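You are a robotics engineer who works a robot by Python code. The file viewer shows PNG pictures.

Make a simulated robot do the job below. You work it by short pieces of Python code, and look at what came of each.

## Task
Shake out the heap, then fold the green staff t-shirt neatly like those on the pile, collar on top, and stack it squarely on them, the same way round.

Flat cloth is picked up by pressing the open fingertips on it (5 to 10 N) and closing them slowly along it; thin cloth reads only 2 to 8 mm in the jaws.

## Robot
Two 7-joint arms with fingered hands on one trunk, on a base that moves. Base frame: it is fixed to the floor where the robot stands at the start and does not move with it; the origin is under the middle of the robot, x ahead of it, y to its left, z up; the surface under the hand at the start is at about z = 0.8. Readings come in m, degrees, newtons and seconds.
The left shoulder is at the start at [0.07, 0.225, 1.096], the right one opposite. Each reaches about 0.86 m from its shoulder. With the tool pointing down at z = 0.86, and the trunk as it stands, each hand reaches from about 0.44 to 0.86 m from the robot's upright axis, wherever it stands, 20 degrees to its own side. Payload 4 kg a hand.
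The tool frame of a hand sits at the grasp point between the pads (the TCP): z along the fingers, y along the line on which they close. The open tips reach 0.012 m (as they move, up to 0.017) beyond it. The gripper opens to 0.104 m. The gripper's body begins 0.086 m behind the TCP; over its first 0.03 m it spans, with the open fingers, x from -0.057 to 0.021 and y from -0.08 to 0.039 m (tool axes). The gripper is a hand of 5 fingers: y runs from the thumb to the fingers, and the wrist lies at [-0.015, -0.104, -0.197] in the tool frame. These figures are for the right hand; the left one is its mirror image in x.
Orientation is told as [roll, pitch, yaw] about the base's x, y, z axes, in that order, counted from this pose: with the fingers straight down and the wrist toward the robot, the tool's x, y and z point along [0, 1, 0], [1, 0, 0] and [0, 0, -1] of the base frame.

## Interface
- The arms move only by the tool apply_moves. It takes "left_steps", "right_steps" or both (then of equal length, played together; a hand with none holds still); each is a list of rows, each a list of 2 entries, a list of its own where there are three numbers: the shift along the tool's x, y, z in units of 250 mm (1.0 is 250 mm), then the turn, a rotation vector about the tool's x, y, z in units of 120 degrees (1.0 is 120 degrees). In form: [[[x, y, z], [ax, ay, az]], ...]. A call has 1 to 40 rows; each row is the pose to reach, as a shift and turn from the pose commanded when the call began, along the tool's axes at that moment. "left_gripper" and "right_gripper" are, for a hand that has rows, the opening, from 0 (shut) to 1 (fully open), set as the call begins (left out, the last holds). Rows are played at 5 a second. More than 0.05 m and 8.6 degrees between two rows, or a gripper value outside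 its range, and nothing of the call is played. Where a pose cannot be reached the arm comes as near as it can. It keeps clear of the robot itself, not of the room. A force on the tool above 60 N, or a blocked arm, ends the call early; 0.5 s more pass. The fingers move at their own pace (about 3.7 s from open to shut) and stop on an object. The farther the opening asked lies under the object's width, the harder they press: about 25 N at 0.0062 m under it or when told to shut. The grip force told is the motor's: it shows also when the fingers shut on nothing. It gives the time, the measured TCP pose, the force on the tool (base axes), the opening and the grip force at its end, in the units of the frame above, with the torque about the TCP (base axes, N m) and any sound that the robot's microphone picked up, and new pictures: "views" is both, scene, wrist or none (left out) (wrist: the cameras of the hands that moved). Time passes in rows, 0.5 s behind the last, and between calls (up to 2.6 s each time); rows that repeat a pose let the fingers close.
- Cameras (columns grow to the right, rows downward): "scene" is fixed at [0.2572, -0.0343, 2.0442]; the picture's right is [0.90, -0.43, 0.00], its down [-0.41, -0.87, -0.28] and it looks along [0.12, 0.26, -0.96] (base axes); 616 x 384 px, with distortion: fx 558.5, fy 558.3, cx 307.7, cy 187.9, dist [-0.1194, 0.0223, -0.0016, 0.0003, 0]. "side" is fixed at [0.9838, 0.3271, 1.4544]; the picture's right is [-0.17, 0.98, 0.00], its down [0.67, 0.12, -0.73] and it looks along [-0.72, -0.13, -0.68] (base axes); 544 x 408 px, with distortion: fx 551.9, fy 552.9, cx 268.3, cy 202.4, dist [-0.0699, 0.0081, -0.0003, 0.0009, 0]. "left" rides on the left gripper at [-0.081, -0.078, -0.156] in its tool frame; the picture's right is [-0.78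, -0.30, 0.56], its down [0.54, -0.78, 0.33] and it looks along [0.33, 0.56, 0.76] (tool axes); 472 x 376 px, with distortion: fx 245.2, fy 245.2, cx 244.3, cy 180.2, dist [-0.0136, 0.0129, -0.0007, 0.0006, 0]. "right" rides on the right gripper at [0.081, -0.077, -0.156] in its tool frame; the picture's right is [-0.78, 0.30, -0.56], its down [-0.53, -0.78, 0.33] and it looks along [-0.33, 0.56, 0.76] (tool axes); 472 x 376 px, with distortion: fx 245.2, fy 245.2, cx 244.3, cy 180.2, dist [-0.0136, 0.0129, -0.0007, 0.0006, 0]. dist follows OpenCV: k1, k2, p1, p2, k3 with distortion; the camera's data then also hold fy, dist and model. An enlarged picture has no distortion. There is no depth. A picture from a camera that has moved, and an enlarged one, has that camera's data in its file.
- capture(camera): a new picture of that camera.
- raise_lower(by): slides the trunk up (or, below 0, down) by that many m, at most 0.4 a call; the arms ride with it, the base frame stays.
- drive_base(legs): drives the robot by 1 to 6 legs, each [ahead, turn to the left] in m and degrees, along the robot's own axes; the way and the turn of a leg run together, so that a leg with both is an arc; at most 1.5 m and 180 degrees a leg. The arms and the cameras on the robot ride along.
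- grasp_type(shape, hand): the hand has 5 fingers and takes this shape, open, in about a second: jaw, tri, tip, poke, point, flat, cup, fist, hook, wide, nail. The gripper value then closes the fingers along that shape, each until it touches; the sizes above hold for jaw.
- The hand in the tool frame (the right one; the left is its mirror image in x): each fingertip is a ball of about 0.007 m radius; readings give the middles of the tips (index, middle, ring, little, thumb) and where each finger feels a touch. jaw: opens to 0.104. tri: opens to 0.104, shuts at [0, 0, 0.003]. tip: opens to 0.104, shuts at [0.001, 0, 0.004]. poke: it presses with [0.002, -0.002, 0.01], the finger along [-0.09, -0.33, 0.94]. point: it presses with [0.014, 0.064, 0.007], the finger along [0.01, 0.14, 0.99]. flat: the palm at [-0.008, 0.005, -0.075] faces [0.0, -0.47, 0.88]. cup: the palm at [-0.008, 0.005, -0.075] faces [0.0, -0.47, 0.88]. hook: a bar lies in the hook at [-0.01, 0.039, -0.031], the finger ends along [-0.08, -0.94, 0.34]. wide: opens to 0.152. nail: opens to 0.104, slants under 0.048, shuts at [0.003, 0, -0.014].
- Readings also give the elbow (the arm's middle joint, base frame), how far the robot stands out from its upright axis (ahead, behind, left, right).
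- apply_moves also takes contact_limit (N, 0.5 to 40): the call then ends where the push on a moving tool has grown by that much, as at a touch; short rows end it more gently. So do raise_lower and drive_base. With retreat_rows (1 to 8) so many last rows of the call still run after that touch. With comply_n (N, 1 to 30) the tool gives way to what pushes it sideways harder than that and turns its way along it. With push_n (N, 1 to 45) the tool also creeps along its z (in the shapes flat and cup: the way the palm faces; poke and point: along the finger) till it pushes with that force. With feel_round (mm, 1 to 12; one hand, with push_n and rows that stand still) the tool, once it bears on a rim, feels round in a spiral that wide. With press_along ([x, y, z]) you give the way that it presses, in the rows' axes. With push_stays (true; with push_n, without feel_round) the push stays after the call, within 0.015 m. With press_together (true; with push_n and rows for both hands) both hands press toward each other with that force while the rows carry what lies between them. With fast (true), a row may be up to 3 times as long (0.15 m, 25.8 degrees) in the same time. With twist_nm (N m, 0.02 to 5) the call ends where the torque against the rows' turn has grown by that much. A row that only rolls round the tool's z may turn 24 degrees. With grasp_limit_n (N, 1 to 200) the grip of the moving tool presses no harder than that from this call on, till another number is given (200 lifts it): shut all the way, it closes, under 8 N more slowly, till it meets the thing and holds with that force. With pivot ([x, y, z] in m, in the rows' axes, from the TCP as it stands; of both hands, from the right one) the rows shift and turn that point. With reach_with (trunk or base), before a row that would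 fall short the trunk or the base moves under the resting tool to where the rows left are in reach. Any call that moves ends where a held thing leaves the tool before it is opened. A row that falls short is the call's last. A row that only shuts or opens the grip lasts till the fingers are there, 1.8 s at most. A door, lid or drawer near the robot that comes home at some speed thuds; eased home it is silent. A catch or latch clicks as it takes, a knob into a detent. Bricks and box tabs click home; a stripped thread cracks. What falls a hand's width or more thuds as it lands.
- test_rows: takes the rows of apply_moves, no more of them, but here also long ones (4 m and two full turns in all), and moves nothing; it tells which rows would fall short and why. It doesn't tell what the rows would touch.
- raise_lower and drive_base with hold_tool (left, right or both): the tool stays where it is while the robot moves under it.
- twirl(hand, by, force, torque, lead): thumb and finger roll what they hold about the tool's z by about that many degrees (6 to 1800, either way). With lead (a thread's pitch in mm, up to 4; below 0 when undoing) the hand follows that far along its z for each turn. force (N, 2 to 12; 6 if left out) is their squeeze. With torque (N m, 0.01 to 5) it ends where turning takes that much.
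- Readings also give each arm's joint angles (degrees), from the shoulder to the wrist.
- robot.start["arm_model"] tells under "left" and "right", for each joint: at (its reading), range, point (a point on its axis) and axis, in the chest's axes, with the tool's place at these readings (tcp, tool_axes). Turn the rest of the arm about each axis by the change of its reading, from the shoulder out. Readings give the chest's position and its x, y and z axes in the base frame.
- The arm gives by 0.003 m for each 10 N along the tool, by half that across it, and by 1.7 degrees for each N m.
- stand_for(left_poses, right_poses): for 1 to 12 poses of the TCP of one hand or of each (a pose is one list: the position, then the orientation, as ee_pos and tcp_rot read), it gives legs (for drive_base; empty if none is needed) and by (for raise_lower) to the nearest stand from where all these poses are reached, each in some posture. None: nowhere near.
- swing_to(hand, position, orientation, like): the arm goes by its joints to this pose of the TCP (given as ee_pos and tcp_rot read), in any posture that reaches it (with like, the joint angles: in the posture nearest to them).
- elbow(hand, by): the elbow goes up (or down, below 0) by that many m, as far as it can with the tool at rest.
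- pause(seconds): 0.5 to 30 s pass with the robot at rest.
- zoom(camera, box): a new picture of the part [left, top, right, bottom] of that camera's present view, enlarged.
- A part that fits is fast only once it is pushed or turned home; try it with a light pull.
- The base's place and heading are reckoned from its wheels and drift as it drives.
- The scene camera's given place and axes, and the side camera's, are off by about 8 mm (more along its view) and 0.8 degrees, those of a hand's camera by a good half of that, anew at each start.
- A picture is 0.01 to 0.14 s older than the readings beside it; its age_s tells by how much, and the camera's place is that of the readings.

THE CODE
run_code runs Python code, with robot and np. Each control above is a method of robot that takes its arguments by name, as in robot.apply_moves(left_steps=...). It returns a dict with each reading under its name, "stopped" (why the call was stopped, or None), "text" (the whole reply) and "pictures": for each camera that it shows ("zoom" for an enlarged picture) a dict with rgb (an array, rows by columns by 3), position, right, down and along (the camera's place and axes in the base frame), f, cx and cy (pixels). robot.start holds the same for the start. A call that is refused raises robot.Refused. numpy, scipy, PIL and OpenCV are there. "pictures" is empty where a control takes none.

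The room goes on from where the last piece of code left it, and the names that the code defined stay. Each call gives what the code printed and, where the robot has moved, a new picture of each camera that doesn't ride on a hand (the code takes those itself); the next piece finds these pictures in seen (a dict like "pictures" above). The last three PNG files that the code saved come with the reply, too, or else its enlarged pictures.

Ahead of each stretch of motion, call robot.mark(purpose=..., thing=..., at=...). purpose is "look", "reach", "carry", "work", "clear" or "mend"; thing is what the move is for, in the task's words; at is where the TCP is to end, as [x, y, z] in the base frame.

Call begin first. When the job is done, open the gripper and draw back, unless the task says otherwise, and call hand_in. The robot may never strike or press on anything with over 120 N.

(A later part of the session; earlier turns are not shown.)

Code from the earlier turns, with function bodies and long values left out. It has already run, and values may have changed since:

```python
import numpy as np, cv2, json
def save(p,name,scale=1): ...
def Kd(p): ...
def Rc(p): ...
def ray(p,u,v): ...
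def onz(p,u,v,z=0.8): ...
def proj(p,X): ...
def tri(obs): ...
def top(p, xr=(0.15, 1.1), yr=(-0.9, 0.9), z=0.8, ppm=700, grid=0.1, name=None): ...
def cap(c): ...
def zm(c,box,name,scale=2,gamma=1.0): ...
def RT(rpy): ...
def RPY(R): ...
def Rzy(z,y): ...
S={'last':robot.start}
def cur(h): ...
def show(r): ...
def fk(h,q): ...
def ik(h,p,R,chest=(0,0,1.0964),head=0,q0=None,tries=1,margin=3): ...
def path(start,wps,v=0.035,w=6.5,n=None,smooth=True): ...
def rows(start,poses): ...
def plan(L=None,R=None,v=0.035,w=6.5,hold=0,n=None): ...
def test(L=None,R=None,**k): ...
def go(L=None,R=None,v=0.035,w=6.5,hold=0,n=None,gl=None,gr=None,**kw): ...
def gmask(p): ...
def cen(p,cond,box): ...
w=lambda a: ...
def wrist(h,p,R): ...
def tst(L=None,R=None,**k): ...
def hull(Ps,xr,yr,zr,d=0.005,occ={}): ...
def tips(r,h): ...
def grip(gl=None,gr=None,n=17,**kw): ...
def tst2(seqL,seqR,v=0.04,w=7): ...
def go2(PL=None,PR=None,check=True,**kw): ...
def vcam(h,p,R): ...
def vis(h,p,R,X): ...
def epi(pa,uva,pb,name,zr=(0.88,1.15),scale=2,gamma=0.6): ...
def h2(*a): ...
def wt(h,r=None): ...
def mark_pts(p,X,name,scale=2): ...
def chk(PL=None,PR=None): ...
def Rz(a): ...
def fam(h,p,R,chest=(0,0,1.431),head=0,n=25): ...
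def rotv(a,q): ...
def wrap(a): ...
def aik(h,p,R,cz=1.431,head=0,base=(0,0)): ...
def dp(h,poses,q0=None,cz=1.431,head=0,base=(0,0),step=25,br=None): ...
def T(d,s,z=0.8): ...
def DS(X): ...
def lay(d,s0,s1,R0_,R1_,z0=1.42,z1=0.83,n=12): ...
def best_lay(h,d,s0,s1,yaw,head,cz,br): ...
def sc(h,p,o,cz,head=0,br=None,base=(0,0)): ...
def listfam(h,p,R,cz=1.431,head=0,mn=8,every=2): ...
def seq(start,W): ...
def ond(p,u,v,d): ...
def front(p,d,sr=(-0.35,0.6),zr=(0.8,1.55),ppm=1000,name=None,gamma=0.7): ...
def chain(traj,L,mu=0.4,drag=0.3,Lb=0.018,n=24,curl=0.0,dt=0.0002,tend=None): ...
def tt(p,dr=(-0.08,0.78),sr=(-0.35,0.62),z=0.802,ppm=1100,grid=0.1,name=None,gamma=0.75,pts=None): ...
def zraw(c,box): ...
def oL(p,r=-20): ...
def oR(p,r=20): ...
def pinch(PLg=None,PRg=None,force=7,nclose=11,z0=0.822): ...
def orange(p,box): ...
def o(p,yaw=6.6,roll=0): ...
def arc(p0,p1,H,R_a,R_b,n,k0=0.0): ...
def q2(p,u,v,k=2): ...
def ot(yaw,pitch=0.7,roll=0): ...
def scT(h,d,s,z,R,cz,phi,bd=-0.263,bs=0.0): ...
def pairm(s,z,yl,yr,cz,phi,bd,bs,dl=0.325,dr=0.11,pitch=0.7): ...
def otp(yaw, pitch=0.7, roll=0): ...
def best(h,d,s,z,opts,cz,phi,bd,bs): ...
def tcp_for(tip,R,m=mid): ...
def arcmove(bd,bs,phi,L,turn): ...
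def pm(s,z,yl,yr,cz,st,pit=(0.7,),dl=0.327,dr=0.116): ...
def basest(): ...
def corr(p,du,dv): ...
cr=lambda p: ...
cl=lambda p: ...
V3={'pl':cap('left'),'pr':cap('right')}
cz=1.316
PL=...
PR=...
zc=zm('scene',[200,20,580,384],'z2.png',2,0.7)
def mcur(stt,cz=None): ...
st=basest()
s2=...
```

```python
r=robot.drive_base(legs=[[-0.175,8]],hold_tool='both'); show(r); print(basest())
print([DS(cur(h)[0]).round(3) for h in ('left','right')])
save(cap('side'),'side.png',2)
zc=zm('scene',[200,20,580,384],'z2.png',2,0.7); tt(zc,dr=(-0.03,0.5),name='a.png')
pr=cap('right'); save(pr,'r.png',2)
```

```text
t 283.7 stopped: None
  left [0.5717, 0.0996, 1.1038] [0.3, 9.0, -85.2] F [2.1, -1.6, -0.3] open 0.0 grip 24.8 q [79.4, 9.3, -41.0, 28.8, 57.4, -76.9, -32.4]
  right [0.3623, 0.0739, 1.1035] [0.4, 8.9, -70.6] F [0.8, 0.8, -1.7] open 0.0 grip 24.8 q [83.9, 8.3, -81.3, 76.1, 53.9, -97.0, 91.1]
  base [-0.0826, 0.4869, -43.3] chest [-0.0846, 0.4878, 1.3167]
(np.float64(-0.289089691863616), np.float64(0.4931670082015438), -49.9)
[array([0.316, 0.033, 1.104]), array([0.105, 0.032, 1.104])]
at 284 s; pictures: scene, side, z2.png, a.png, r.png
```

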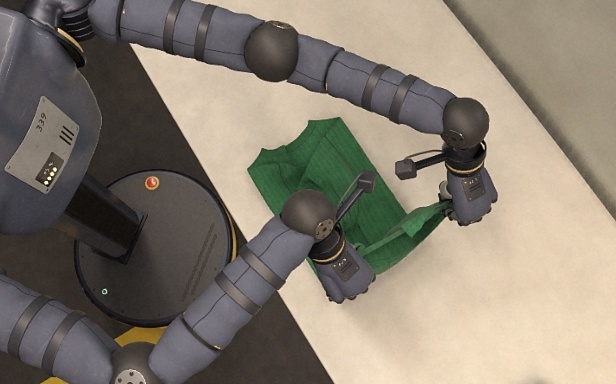

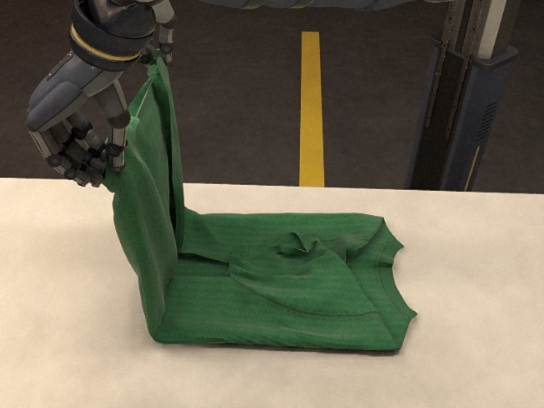

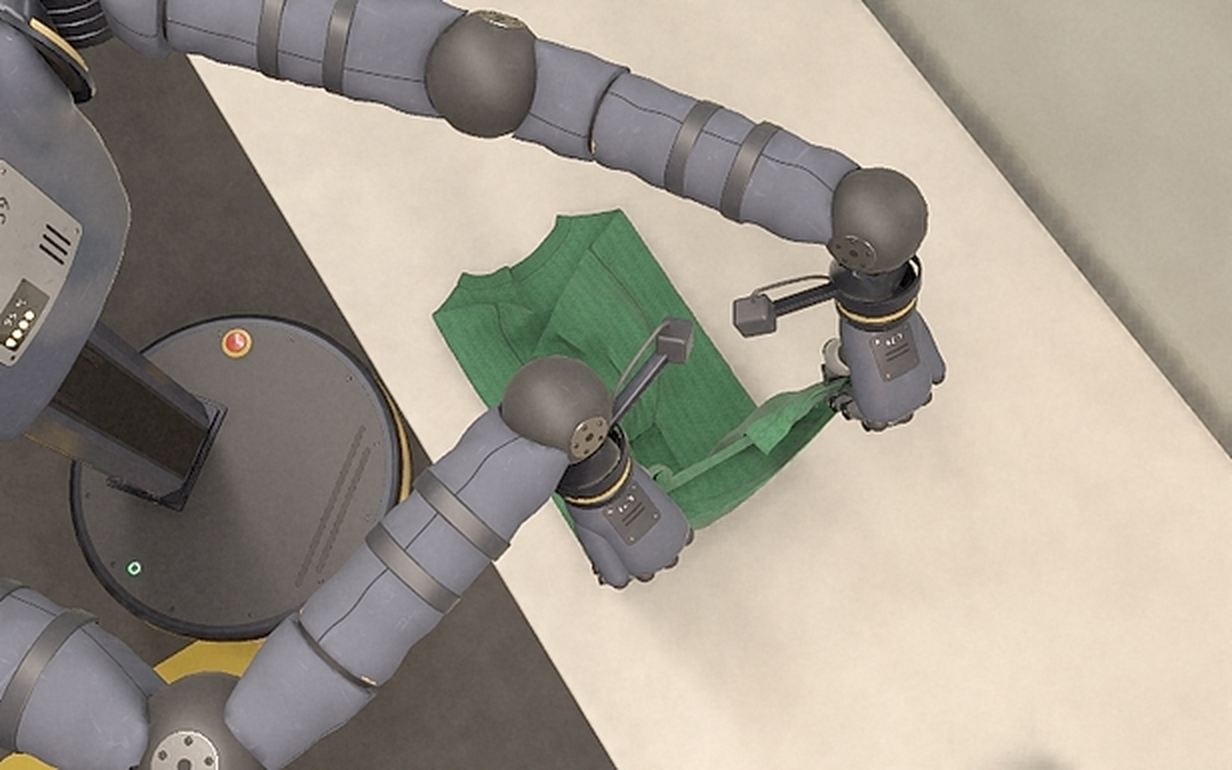

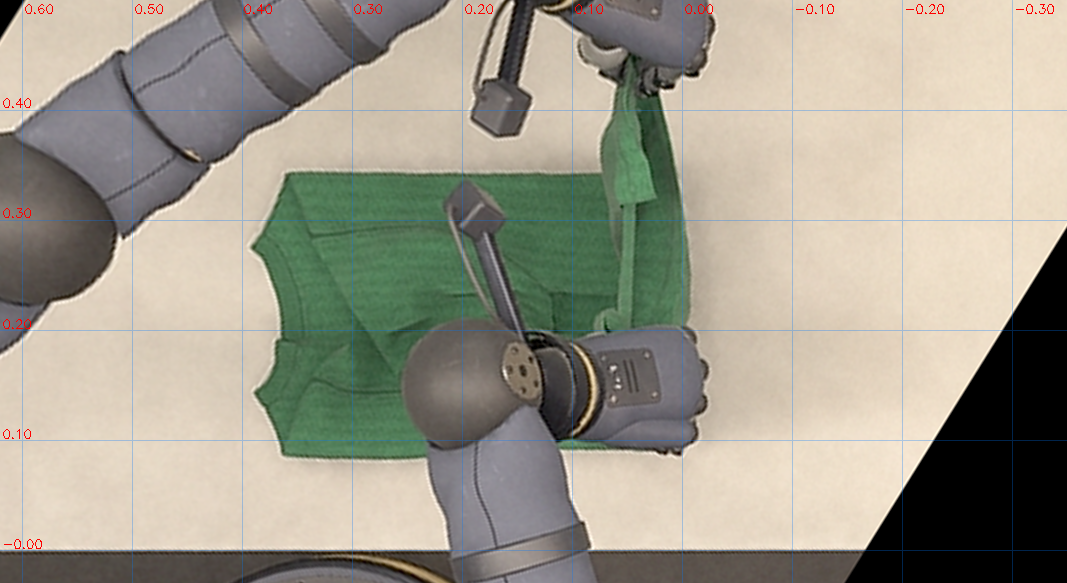

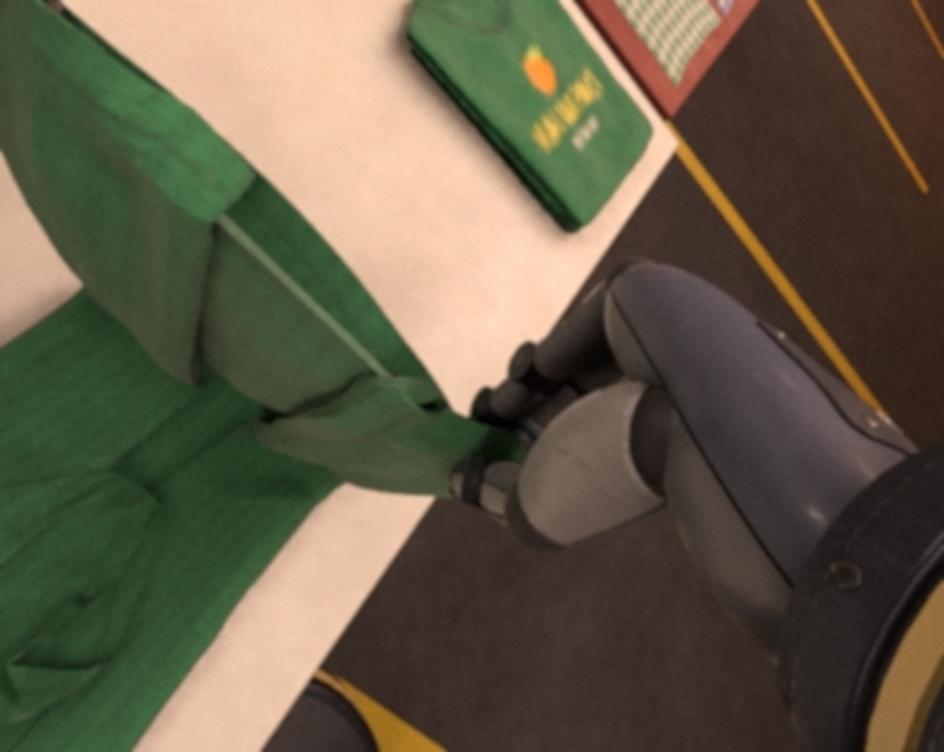

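```python
for nm,(u,v),z in [('near edge',(135,750),0.806),('near edge',(240,605),0.806),('near edge',(335,490),0.806),('far edge',(0,345),0.808),('far edge',(80,292),0.808),('armpit',(110,470),0.815),('table edge',(262,750),0.8005),('table edge',(432,497),0.8005)]:
    print('R',nm,DS(onz(cr(pr),*h2(u,v),z)).round(3))
PL=path(cur('left'),[(T(0.316,0.12,1.066),ot(-90,8)),(T(0.314,0.20,0.992),ot(-88,4))],n=11)
PR=path(cur('right'),[(T(0.105,0.12,1.066),ot(-71,8)),(T(0.103,0.20,0.992),ot(-65,4))],n=11)
r=go2(PL,PR)
save(cap('side'),'side.png',2)
zc=zm('scene',[200,20,580,384],'z2.png',2,0.7); tt(zc,dr=(-0.03,0.5),name='a.png')
save(cap('side'),'side.png',2);pr=cap('right'); save(pr,'r.png',2)
```

```text
R near edge [0.066 0.253 0.806]
R near edge [0.075 0.152 0.806]
R near edge [0.077 0.042 0.806]
R far edge [0.329 0.113 0.808]
R far edge [0.33  0.054 0.808]
R armpit [0.216 0.133 0.815]
R table edge [-0.013  0.218  0.8  ]
R table edge [-0.005 -0.013  0.8  ]
t 286.9 stopped: None
  left [0.5495, 0.2648, 0.9923] [-0.2, 4.0, -81.2] F [0.8, -1.9, 0.0] open 0.0 grip 25.1 q [42.4, 38.7, -31.7, 81.5, 61.3, -72.8, -19.5]
  right [0.3402, 0.2408, 0.9918] [0.3, 4.1, -58.5] F [0.1, -1.3, -0.6] open 0.0 grip 24.7 q [72.4, -2.6, -93.4, 89.2, 40.9, -97.1, 106.8]
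  base [-0.0825, 0.4869, -43.3] chest [-0.0848, 0.4877, 1.3173]
at 287 s; pictures: scene, side, a.png, side.png, r.png
```

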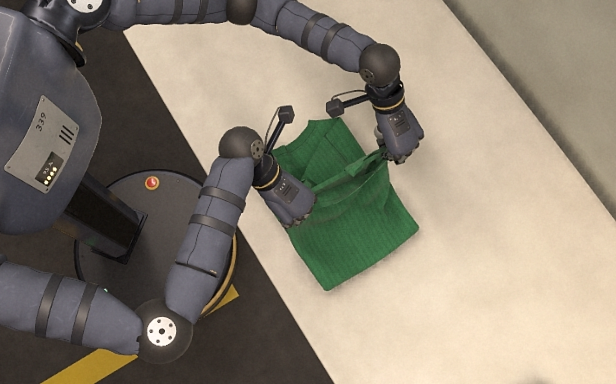

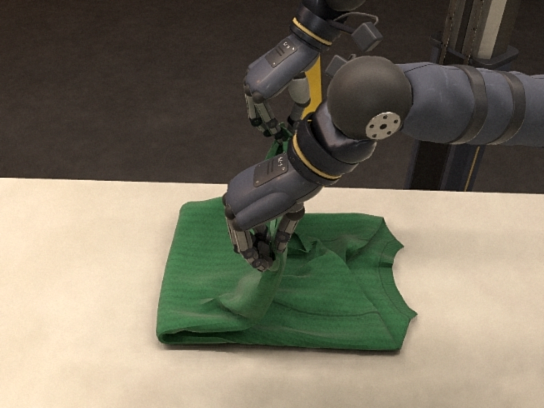

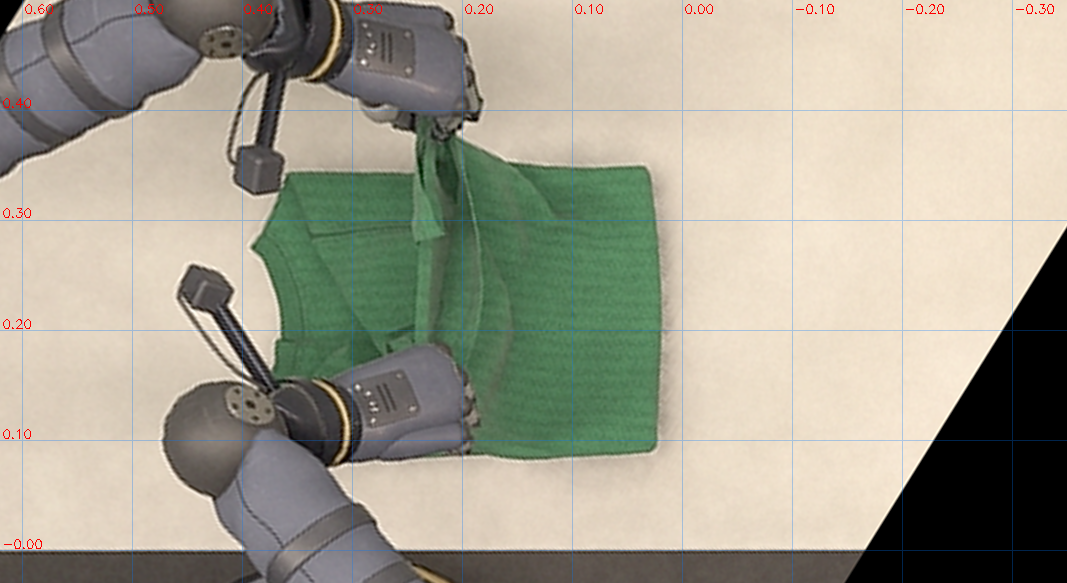

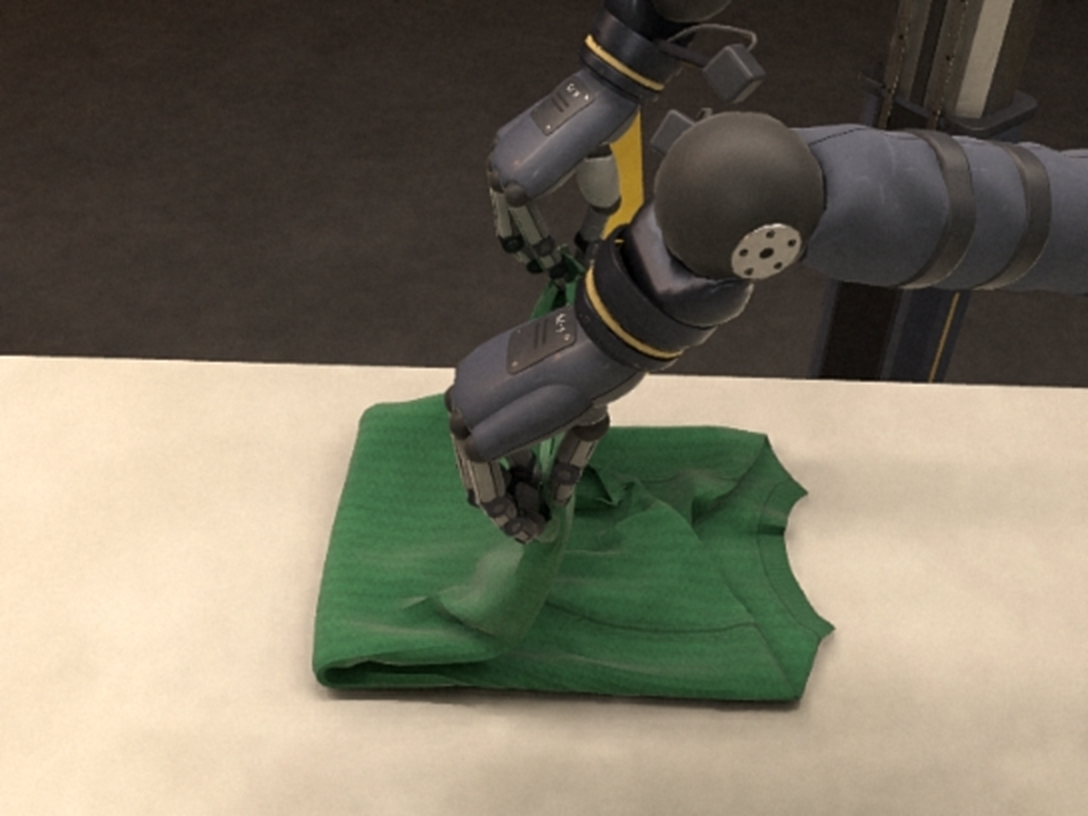

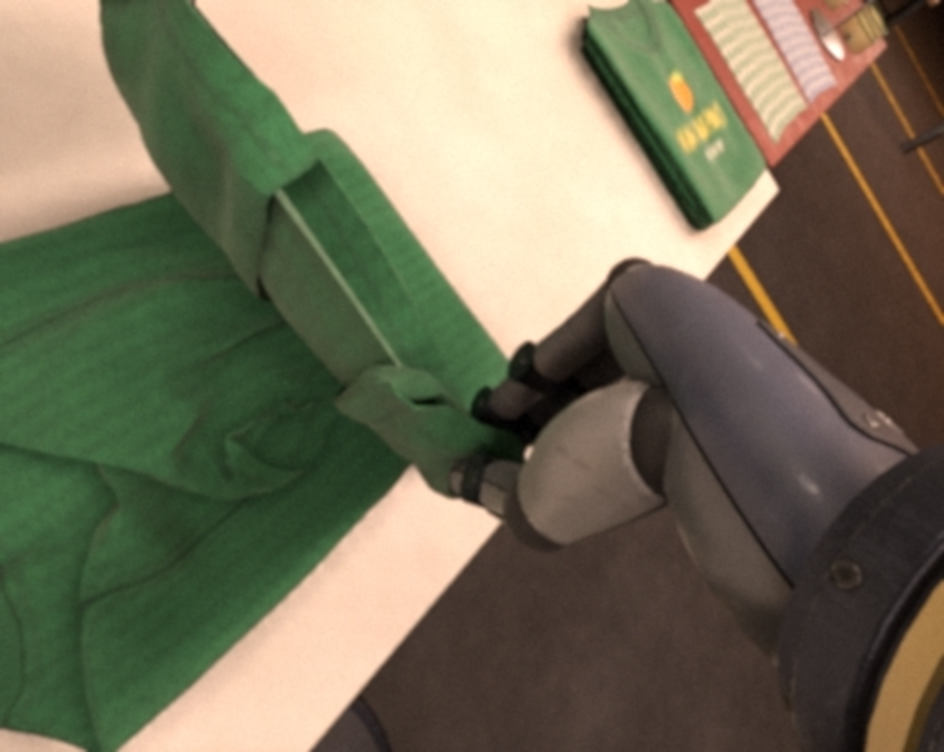

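```python
st=basest()
print([(t,mcur((st[0],st[1],st[2]+t))) for t in (10,20,25,28,31,34)])
print([(phi,pm(0.365,0.815,-86,-66,1.317,(st[0],st[1],phi),dl=0.30,dr=0.09)) for phi in (-24,-21,-18,-15)])
r=robot.drive_base(legs=[[0,30]],hold_tool='both'); show(r); print(basest())
print([DS(cur(h)[0]).round(3) for h in ('left','right')])
zc=zm('scene',[200,20,580,384],'z2.png',2,0.7); tt(zc,dr=(-0.03,0.5),name='a.png')
pr=cap('right'); save(pr,'r.png',2); pl=cap('left'); save(pl,'l.png',2)
```

```text
[(10, (43, 16)), (20, (25, 25)), (25, (16, 28)), (28, (9, 27)), (31, (2, 26)), (34, (-99, 26))]
[(-24, (36, 8)), (-21, (31, 10)), (-18, (26, 12)), (-15, (21, 13))]
t 292.6 stopped: None
  left [0.5482, 0.2596, 0.9918] [-0.1, 4.0, -81.6] F [0.8, -1.2, -0.2] open 0.0 grip 25.2 q [66.7, -8.9, -44.3, 31.5, 58.5, -66.4, -42.6]
  right [0.3381, 0.2371, 0.9918] [0.2, 4.0, -59.1] F [0.9, 0.6, -1.5] open 0.0 grip 25.4 q [69.8, 34.2, -90.3, 116.2, 43.0, -106.7, 124.6]
  base [-0.0858, 0.4885, -13.6] chest [-0.0847, 0.488, 1.3173]
(np.float64(-0.2920845852727487), np.float64(0.4951242035080816), -20.2)
[array([0.311, 0.195, 0.992]), array([0.1  , 0.197, 0.992])]
at 293 s; pictures: scene, side, a.png, r.png, l.png
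```

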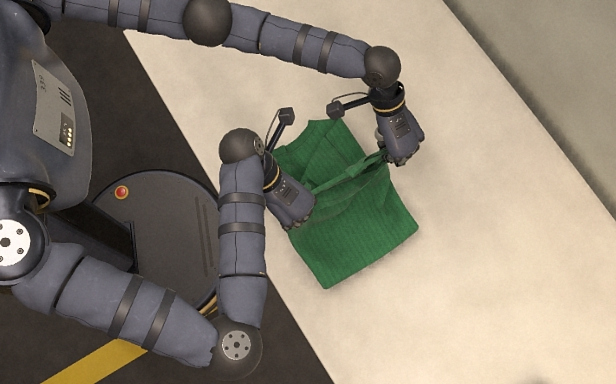

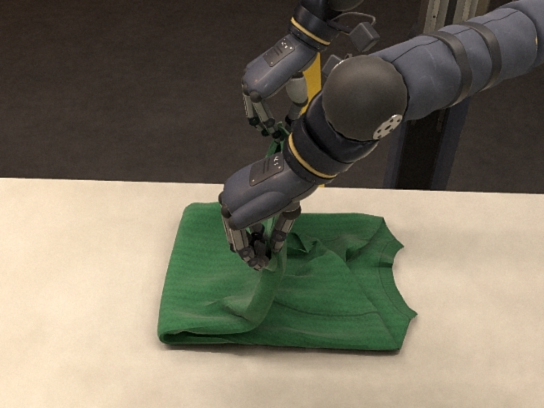

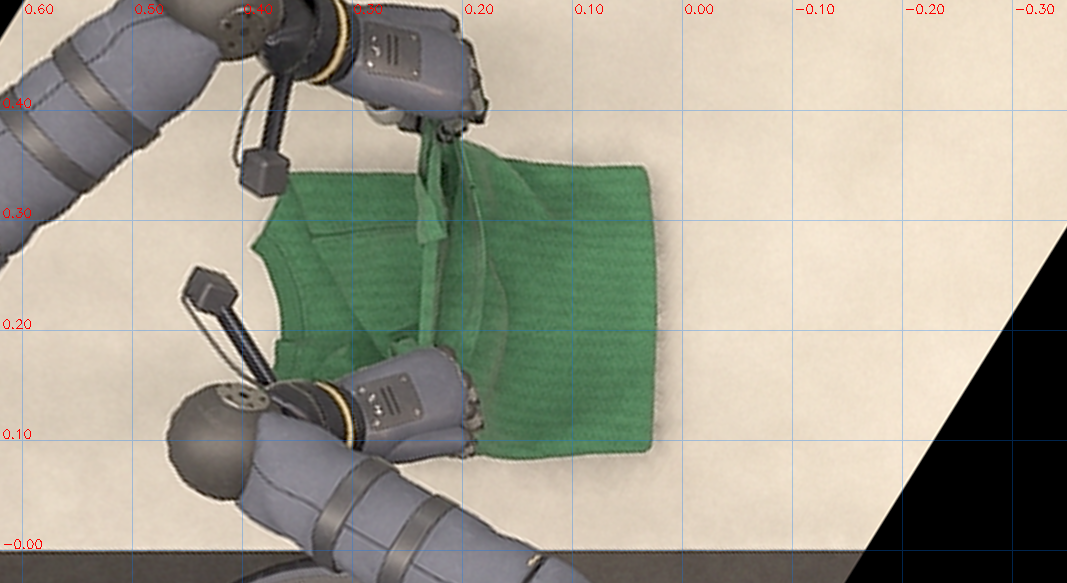

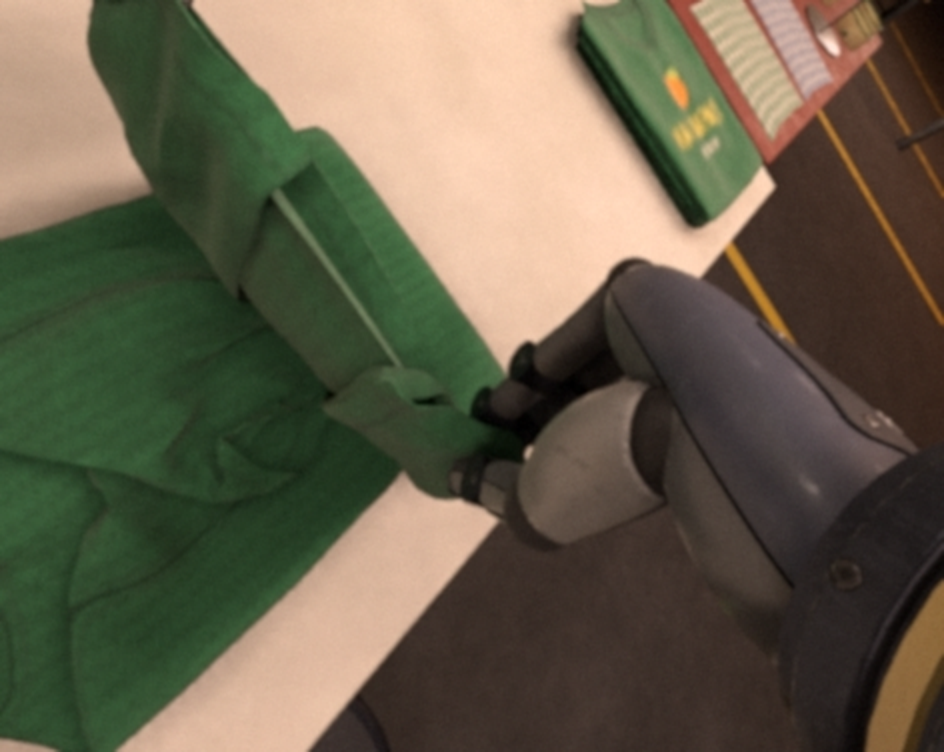

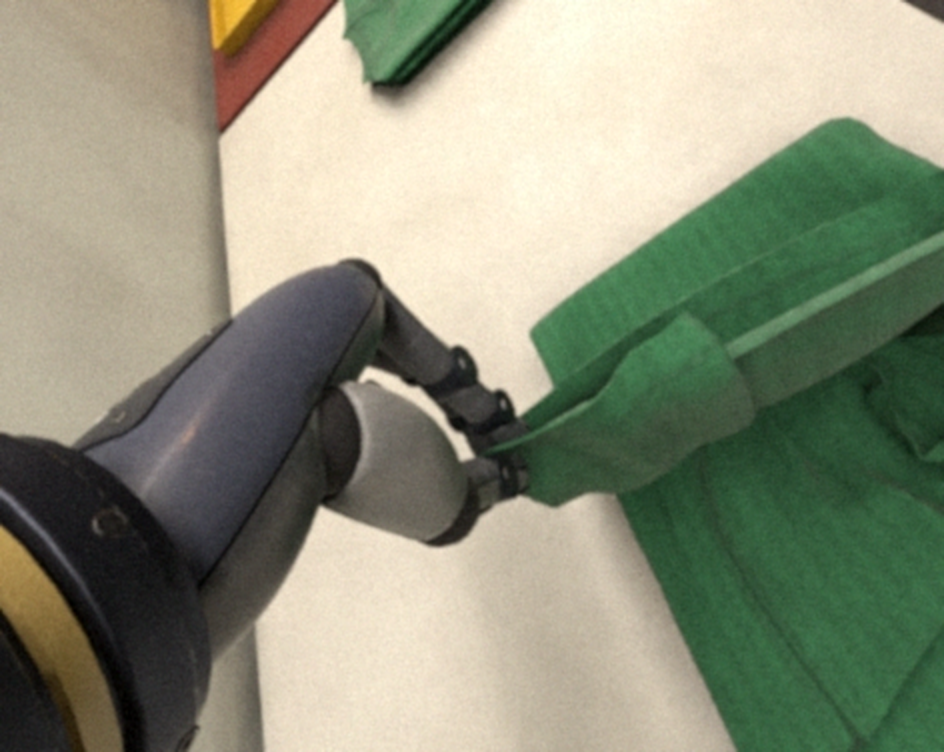

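```python
for nm,(u,v),z in [('near edge',(118,748),0.806),('near edge',(260,615),0.806),('near edge',(400,472),0.806),('shoulder line',(0,738),0.804),('shoulder line',(55,750),0.804),('table edge',(312,750),0.8005),('table edge',(500,523),0.8005)]:
    print('R',nm,DS(onz(cr(pr),*h2(u,v),z)).round(3))
for nm,(u,v),z in [('far edge',(618,497),0.806),('far edge',(742,750),0.806),('fold far',(531,332),0.815),('fold near',(848,118),0.818)]:
    print('L',nm,DS(onz(cl(pl),*h2(u,v),z)).round(3))
```

```text
R near edge [0.067 0.36  0.806]
R near edge [0.067 0.282 0.806]
R near edge [0.075 0.161 0.806]
R shoulder line [0.107 0.385 0.804]
R shoulder line [0.086 0.375 0.804]
R table edge [-0.015  0.303  0.8  ]
R table edge [-0.013  0.117  0.8  ]
L far edge [0.333 0.2   0.806]
L far edge [0.328 0.347 0.806]
L fold far [0.341 0.054 0.815]
L fold near [0.083 0.05  0.818]
at 293 s; pictures: none, as the robot has not moved
```

```python
PL=path(cur('left'),[(T(0.306,0.275,0.920),ot(-88,2)),(T(0.303,0.328,0.868),ot(-88,0)),(T(0.302,0.350,0.840),ot(-88,-3))],n=12)
PR=path(cur('right'),[(T(0.096,0.275,0.920),ot(-68,2)),(T(0.093,0.328,0.868),ot(-70,0)),(T(0.092,0.348,0.840),ot(-70,-2))],n=12)
r=go2(PL,PR)
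zs=zm('side',[130,170,440,390],'z3.png',2,0.7)
zc=zm('scene',[200,20,580,384],'z2.png',2,0.7); tt(zc,dr=(-0.03,0.5),name='a.png')
pr=cap('right'); save(pr,'r.png',2); pl=cap('left'); save(pl,'l.png',2)
```

```text
t 295.8 stopped: None
  left [0.5214, 0.4125, 0.8399] [0.0, -2.7, -81.5] F [0.7, 0.7, 0.1] open 0.0 grip 25.2 q [42.6, 16.1, -47.2, 56.1, 71.4, -54.9, -54.2]
  right [0.3125, 0.3863, 0.84] [0.1, -2.1, -63.4] F [0.9, -0.8, -0.6] open 0.0 grip 24.5 q [54.9, 3.6, -104.9, 89.4, 31.5, -107.7, 144.4]
  base [-0.0858, 0.4885, -13.6] chest [-0.0849, 0.4875, 1.3168]
at 296 s; pictures: scene, side, a.png, r.png, l.png
```

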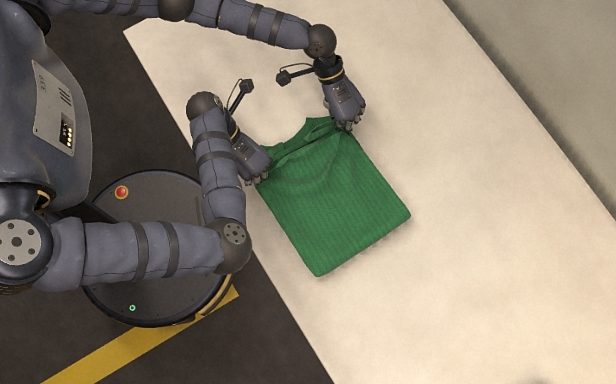

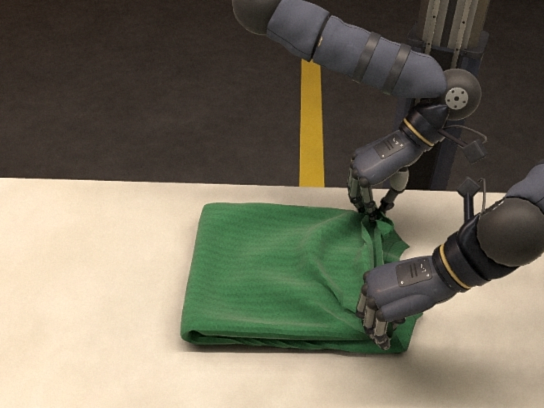

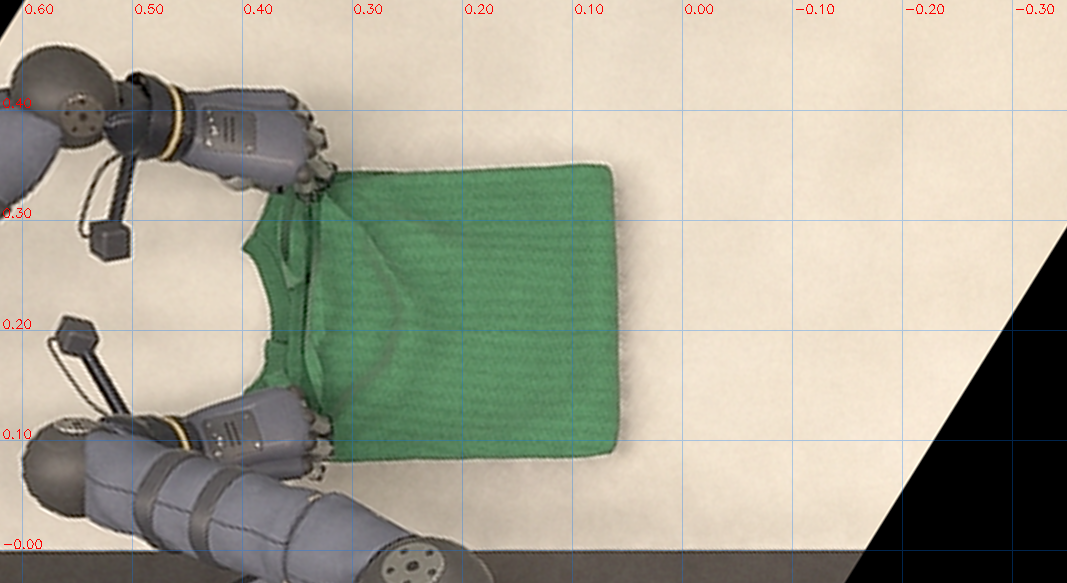

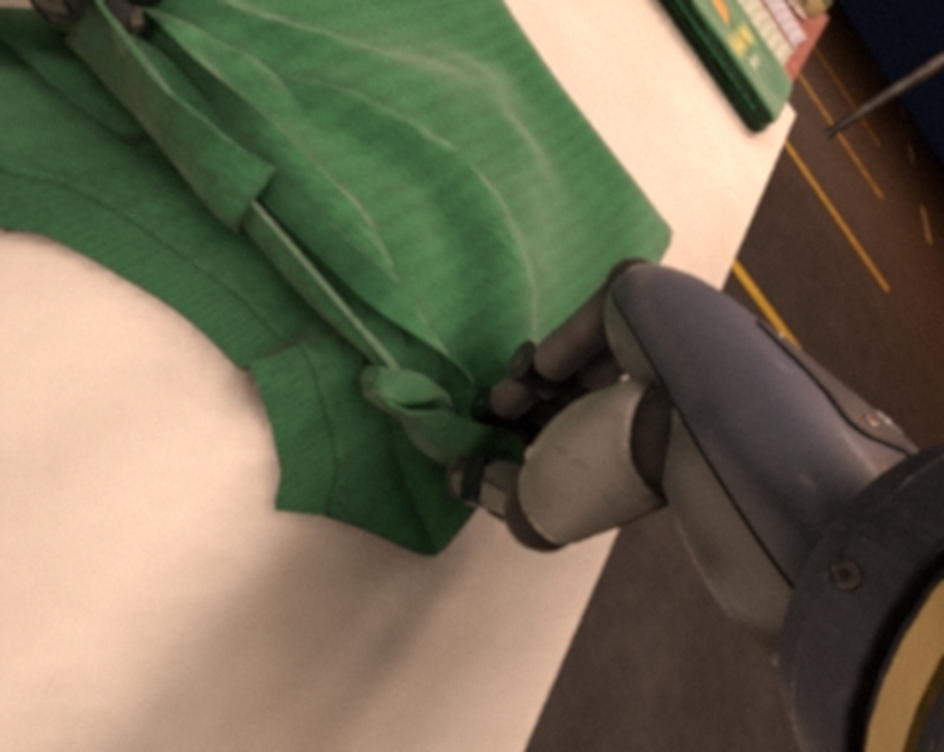

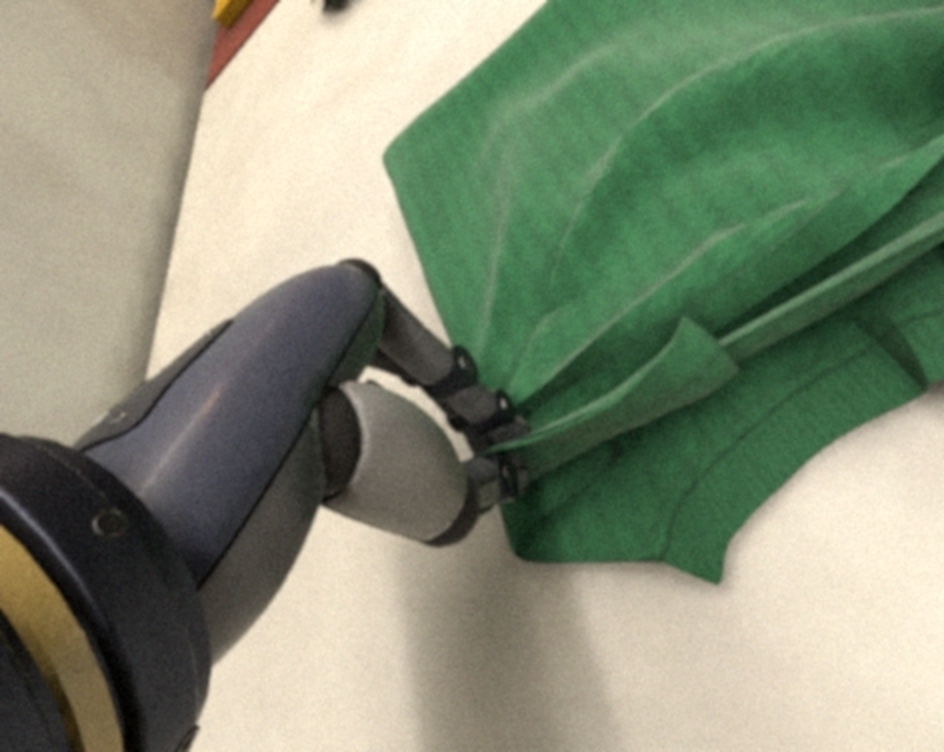

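View z3.png

```text
The path z3.png is not an absolute path, it should start with `/`. Maybe you meant /z3.png?
```

```python
zs=zm('side',[160,180,440,390],'z3.png',2,0.7)
for nm,(u,v),z in [('near shoulder',(432,554),0.805),('near neck tip',(276,508),0.804),('hem back edge',(255,205),0.84),('fold near',(668,240),0.812)]:
    print('R',nm,DS(onz(cr(pr),*h2(u,v),z)).round(3))
for nm,(u,v),z in [('far shoulder',(518,558),0.805),('far neck tip',(720,582),0.804),('fold far',(385,155),0.815)]:
    print('L',nm,DS(onz(cl(pl),*h2(u,v),z)).round(3))
```

```text
R near shoulder [0.068 0.379 0.805]
R near neck tip [0.124 0.409 0.804]
R hem back edge [0.21  0.357 0.84 ]
R fold near [0.068 0.06  0.812]
L far shoulder [0.329 0.383 0.805]
L far neck tip [0.257 0.416 0.804]
L fold far [0.346 0.066 0.815]
at 296 s; pictures: z3.png
```

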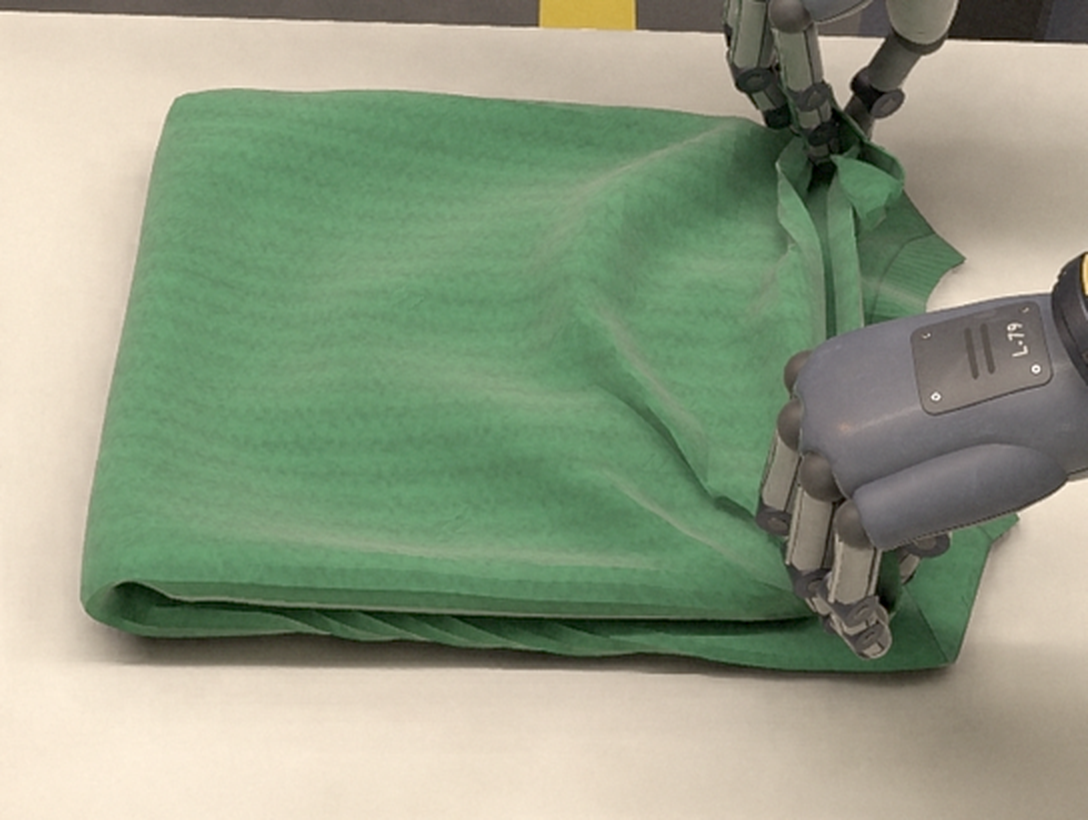

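```python
robot.mark(purpose='clear',thing='hem of the folded green t-shirt',at=T(0.301,0.372,0.872).tolist())
cL=cur('left');cR=cur('right')
PL=[cL]+path(cL,[(T(0.302,0.368,0.845),ot(-88,-3))],n=4)
PR=[cR]+path(cR,[(T(0.092,0.366,0.845),ot(-70,-2))],n=4)
PL+=path(PL[-1],[(T(0.302,0.373,0.876),ot(-92,-4))],n=4)
PR+=path(PR[-1],[(T(0.092,0.369,0.876),ot(-70,-3))],n=4)
r=go2(PL,PR,gl=0.5,gr=0.5)
zs=zm('side',[160,180,440,390],'z3.png',2,0.7)
pr=cap('right'); save(pr,'r.png',2); pl=cap('left'); save(pl,'l.png',2)
for h in ['left','right']: print(h,DS(wt(h)).round(3).tolist())
```

```text
t 300.0 stopped: None
  left [0.5175, 0.4355, 0.8758] [0.2, -4.2, -85.1] F [0.3, 0.6, -0.7] open 0.0513 grip 0.1 q [42.1, 21.4, -45.3, 64.2, 74.6, -59.9, -55.3]
  right [0.3103, 0.4076, 0.8757] [0.0, -2.8, -63.3] F [0.3, 1.1, -0.7] open 0.0515 grip 0.1 q [56.8, 0.8, -102.9, 91.9, 33.9, -113.4, 145.0]
  base [-0.0858, 0.4885, -13.6] chest [-0.0847, 0.4882, 1.3178]
left [[0.295, 0.34, 0.874], [0.311, 0.34, 0.875], [0.328, 0.34, 0.878], [0.343, 0.337, 0.89], [0.302, 0.407, 0.87]]
right [[0.109, 0.34, 0.873], [0.093, 0.334, 0.873], [0.078, 0.328, 0.877], [0.063, 0.322, 0.889], [0.08, 0.401, 0.87]]
at 300 s; pictures: scene, side, z3.png, r.png, l.png
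```

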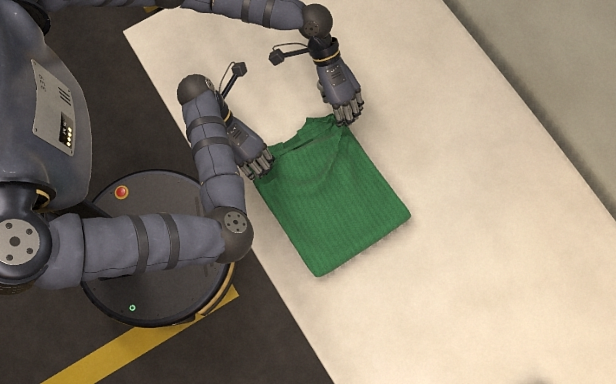

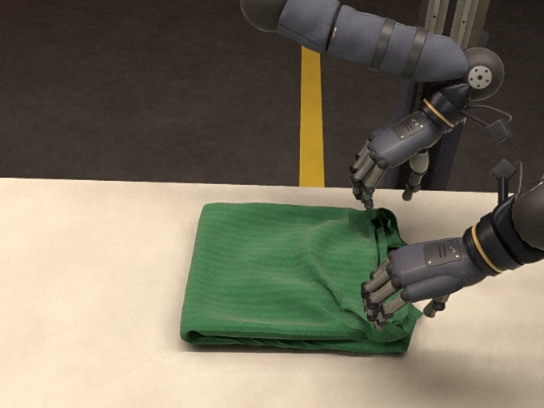

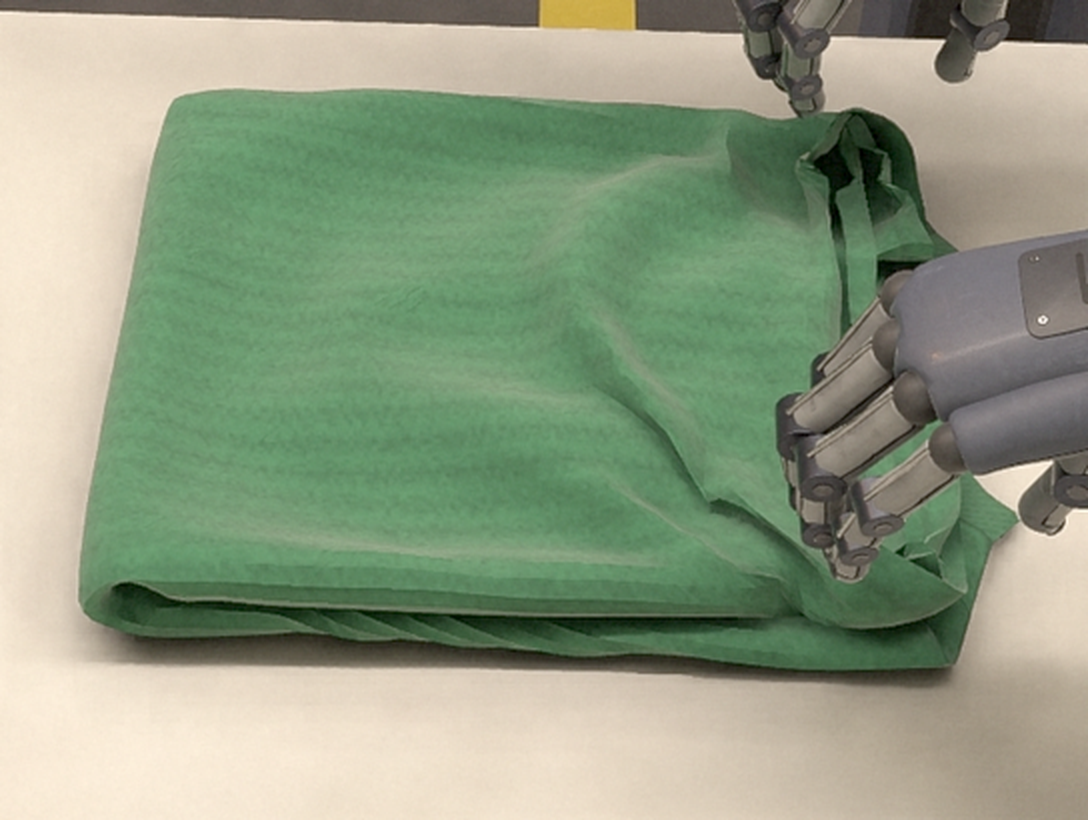

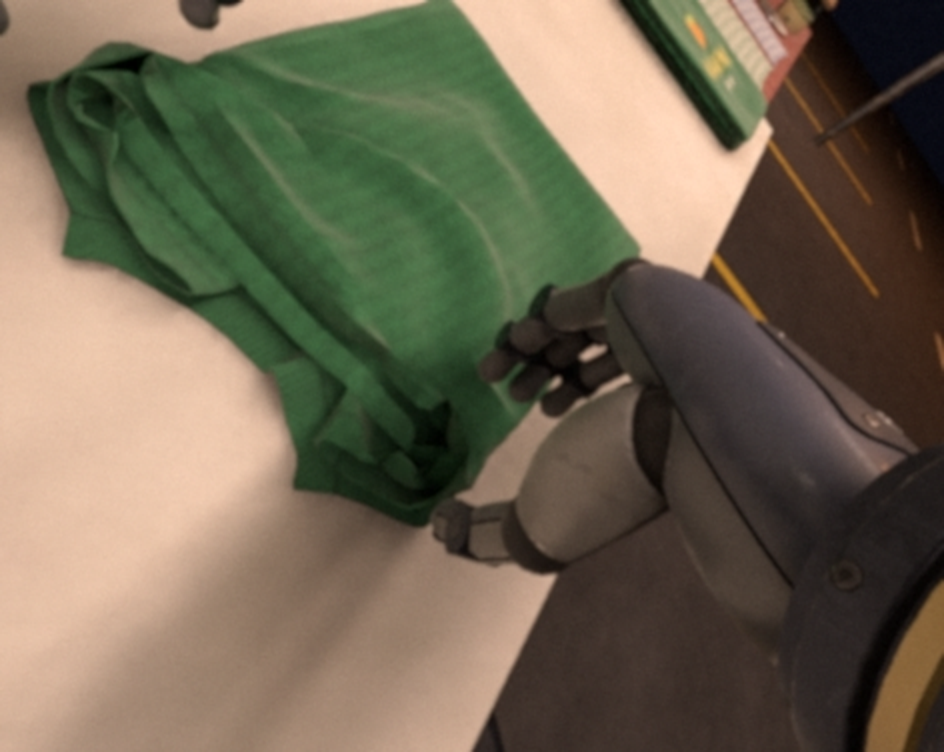

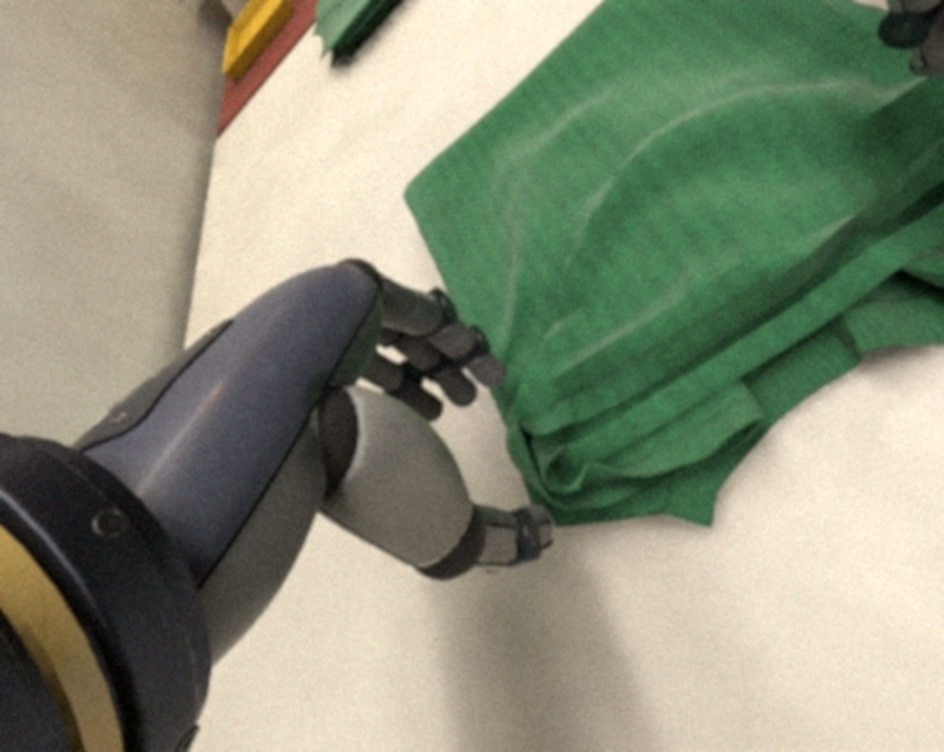

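```python
zr=zm('right',[135,175,265,280],'z5.png',2.2,0.6)
zl=zm('left',[235,175,395,280],'z6.png',2.2,0.6)
zs=zm('side',[340,190,430,258],'z3.png',2,0.6)
```

```text
at 300 s; pictures: z5.png, z6.png, z3.png
```

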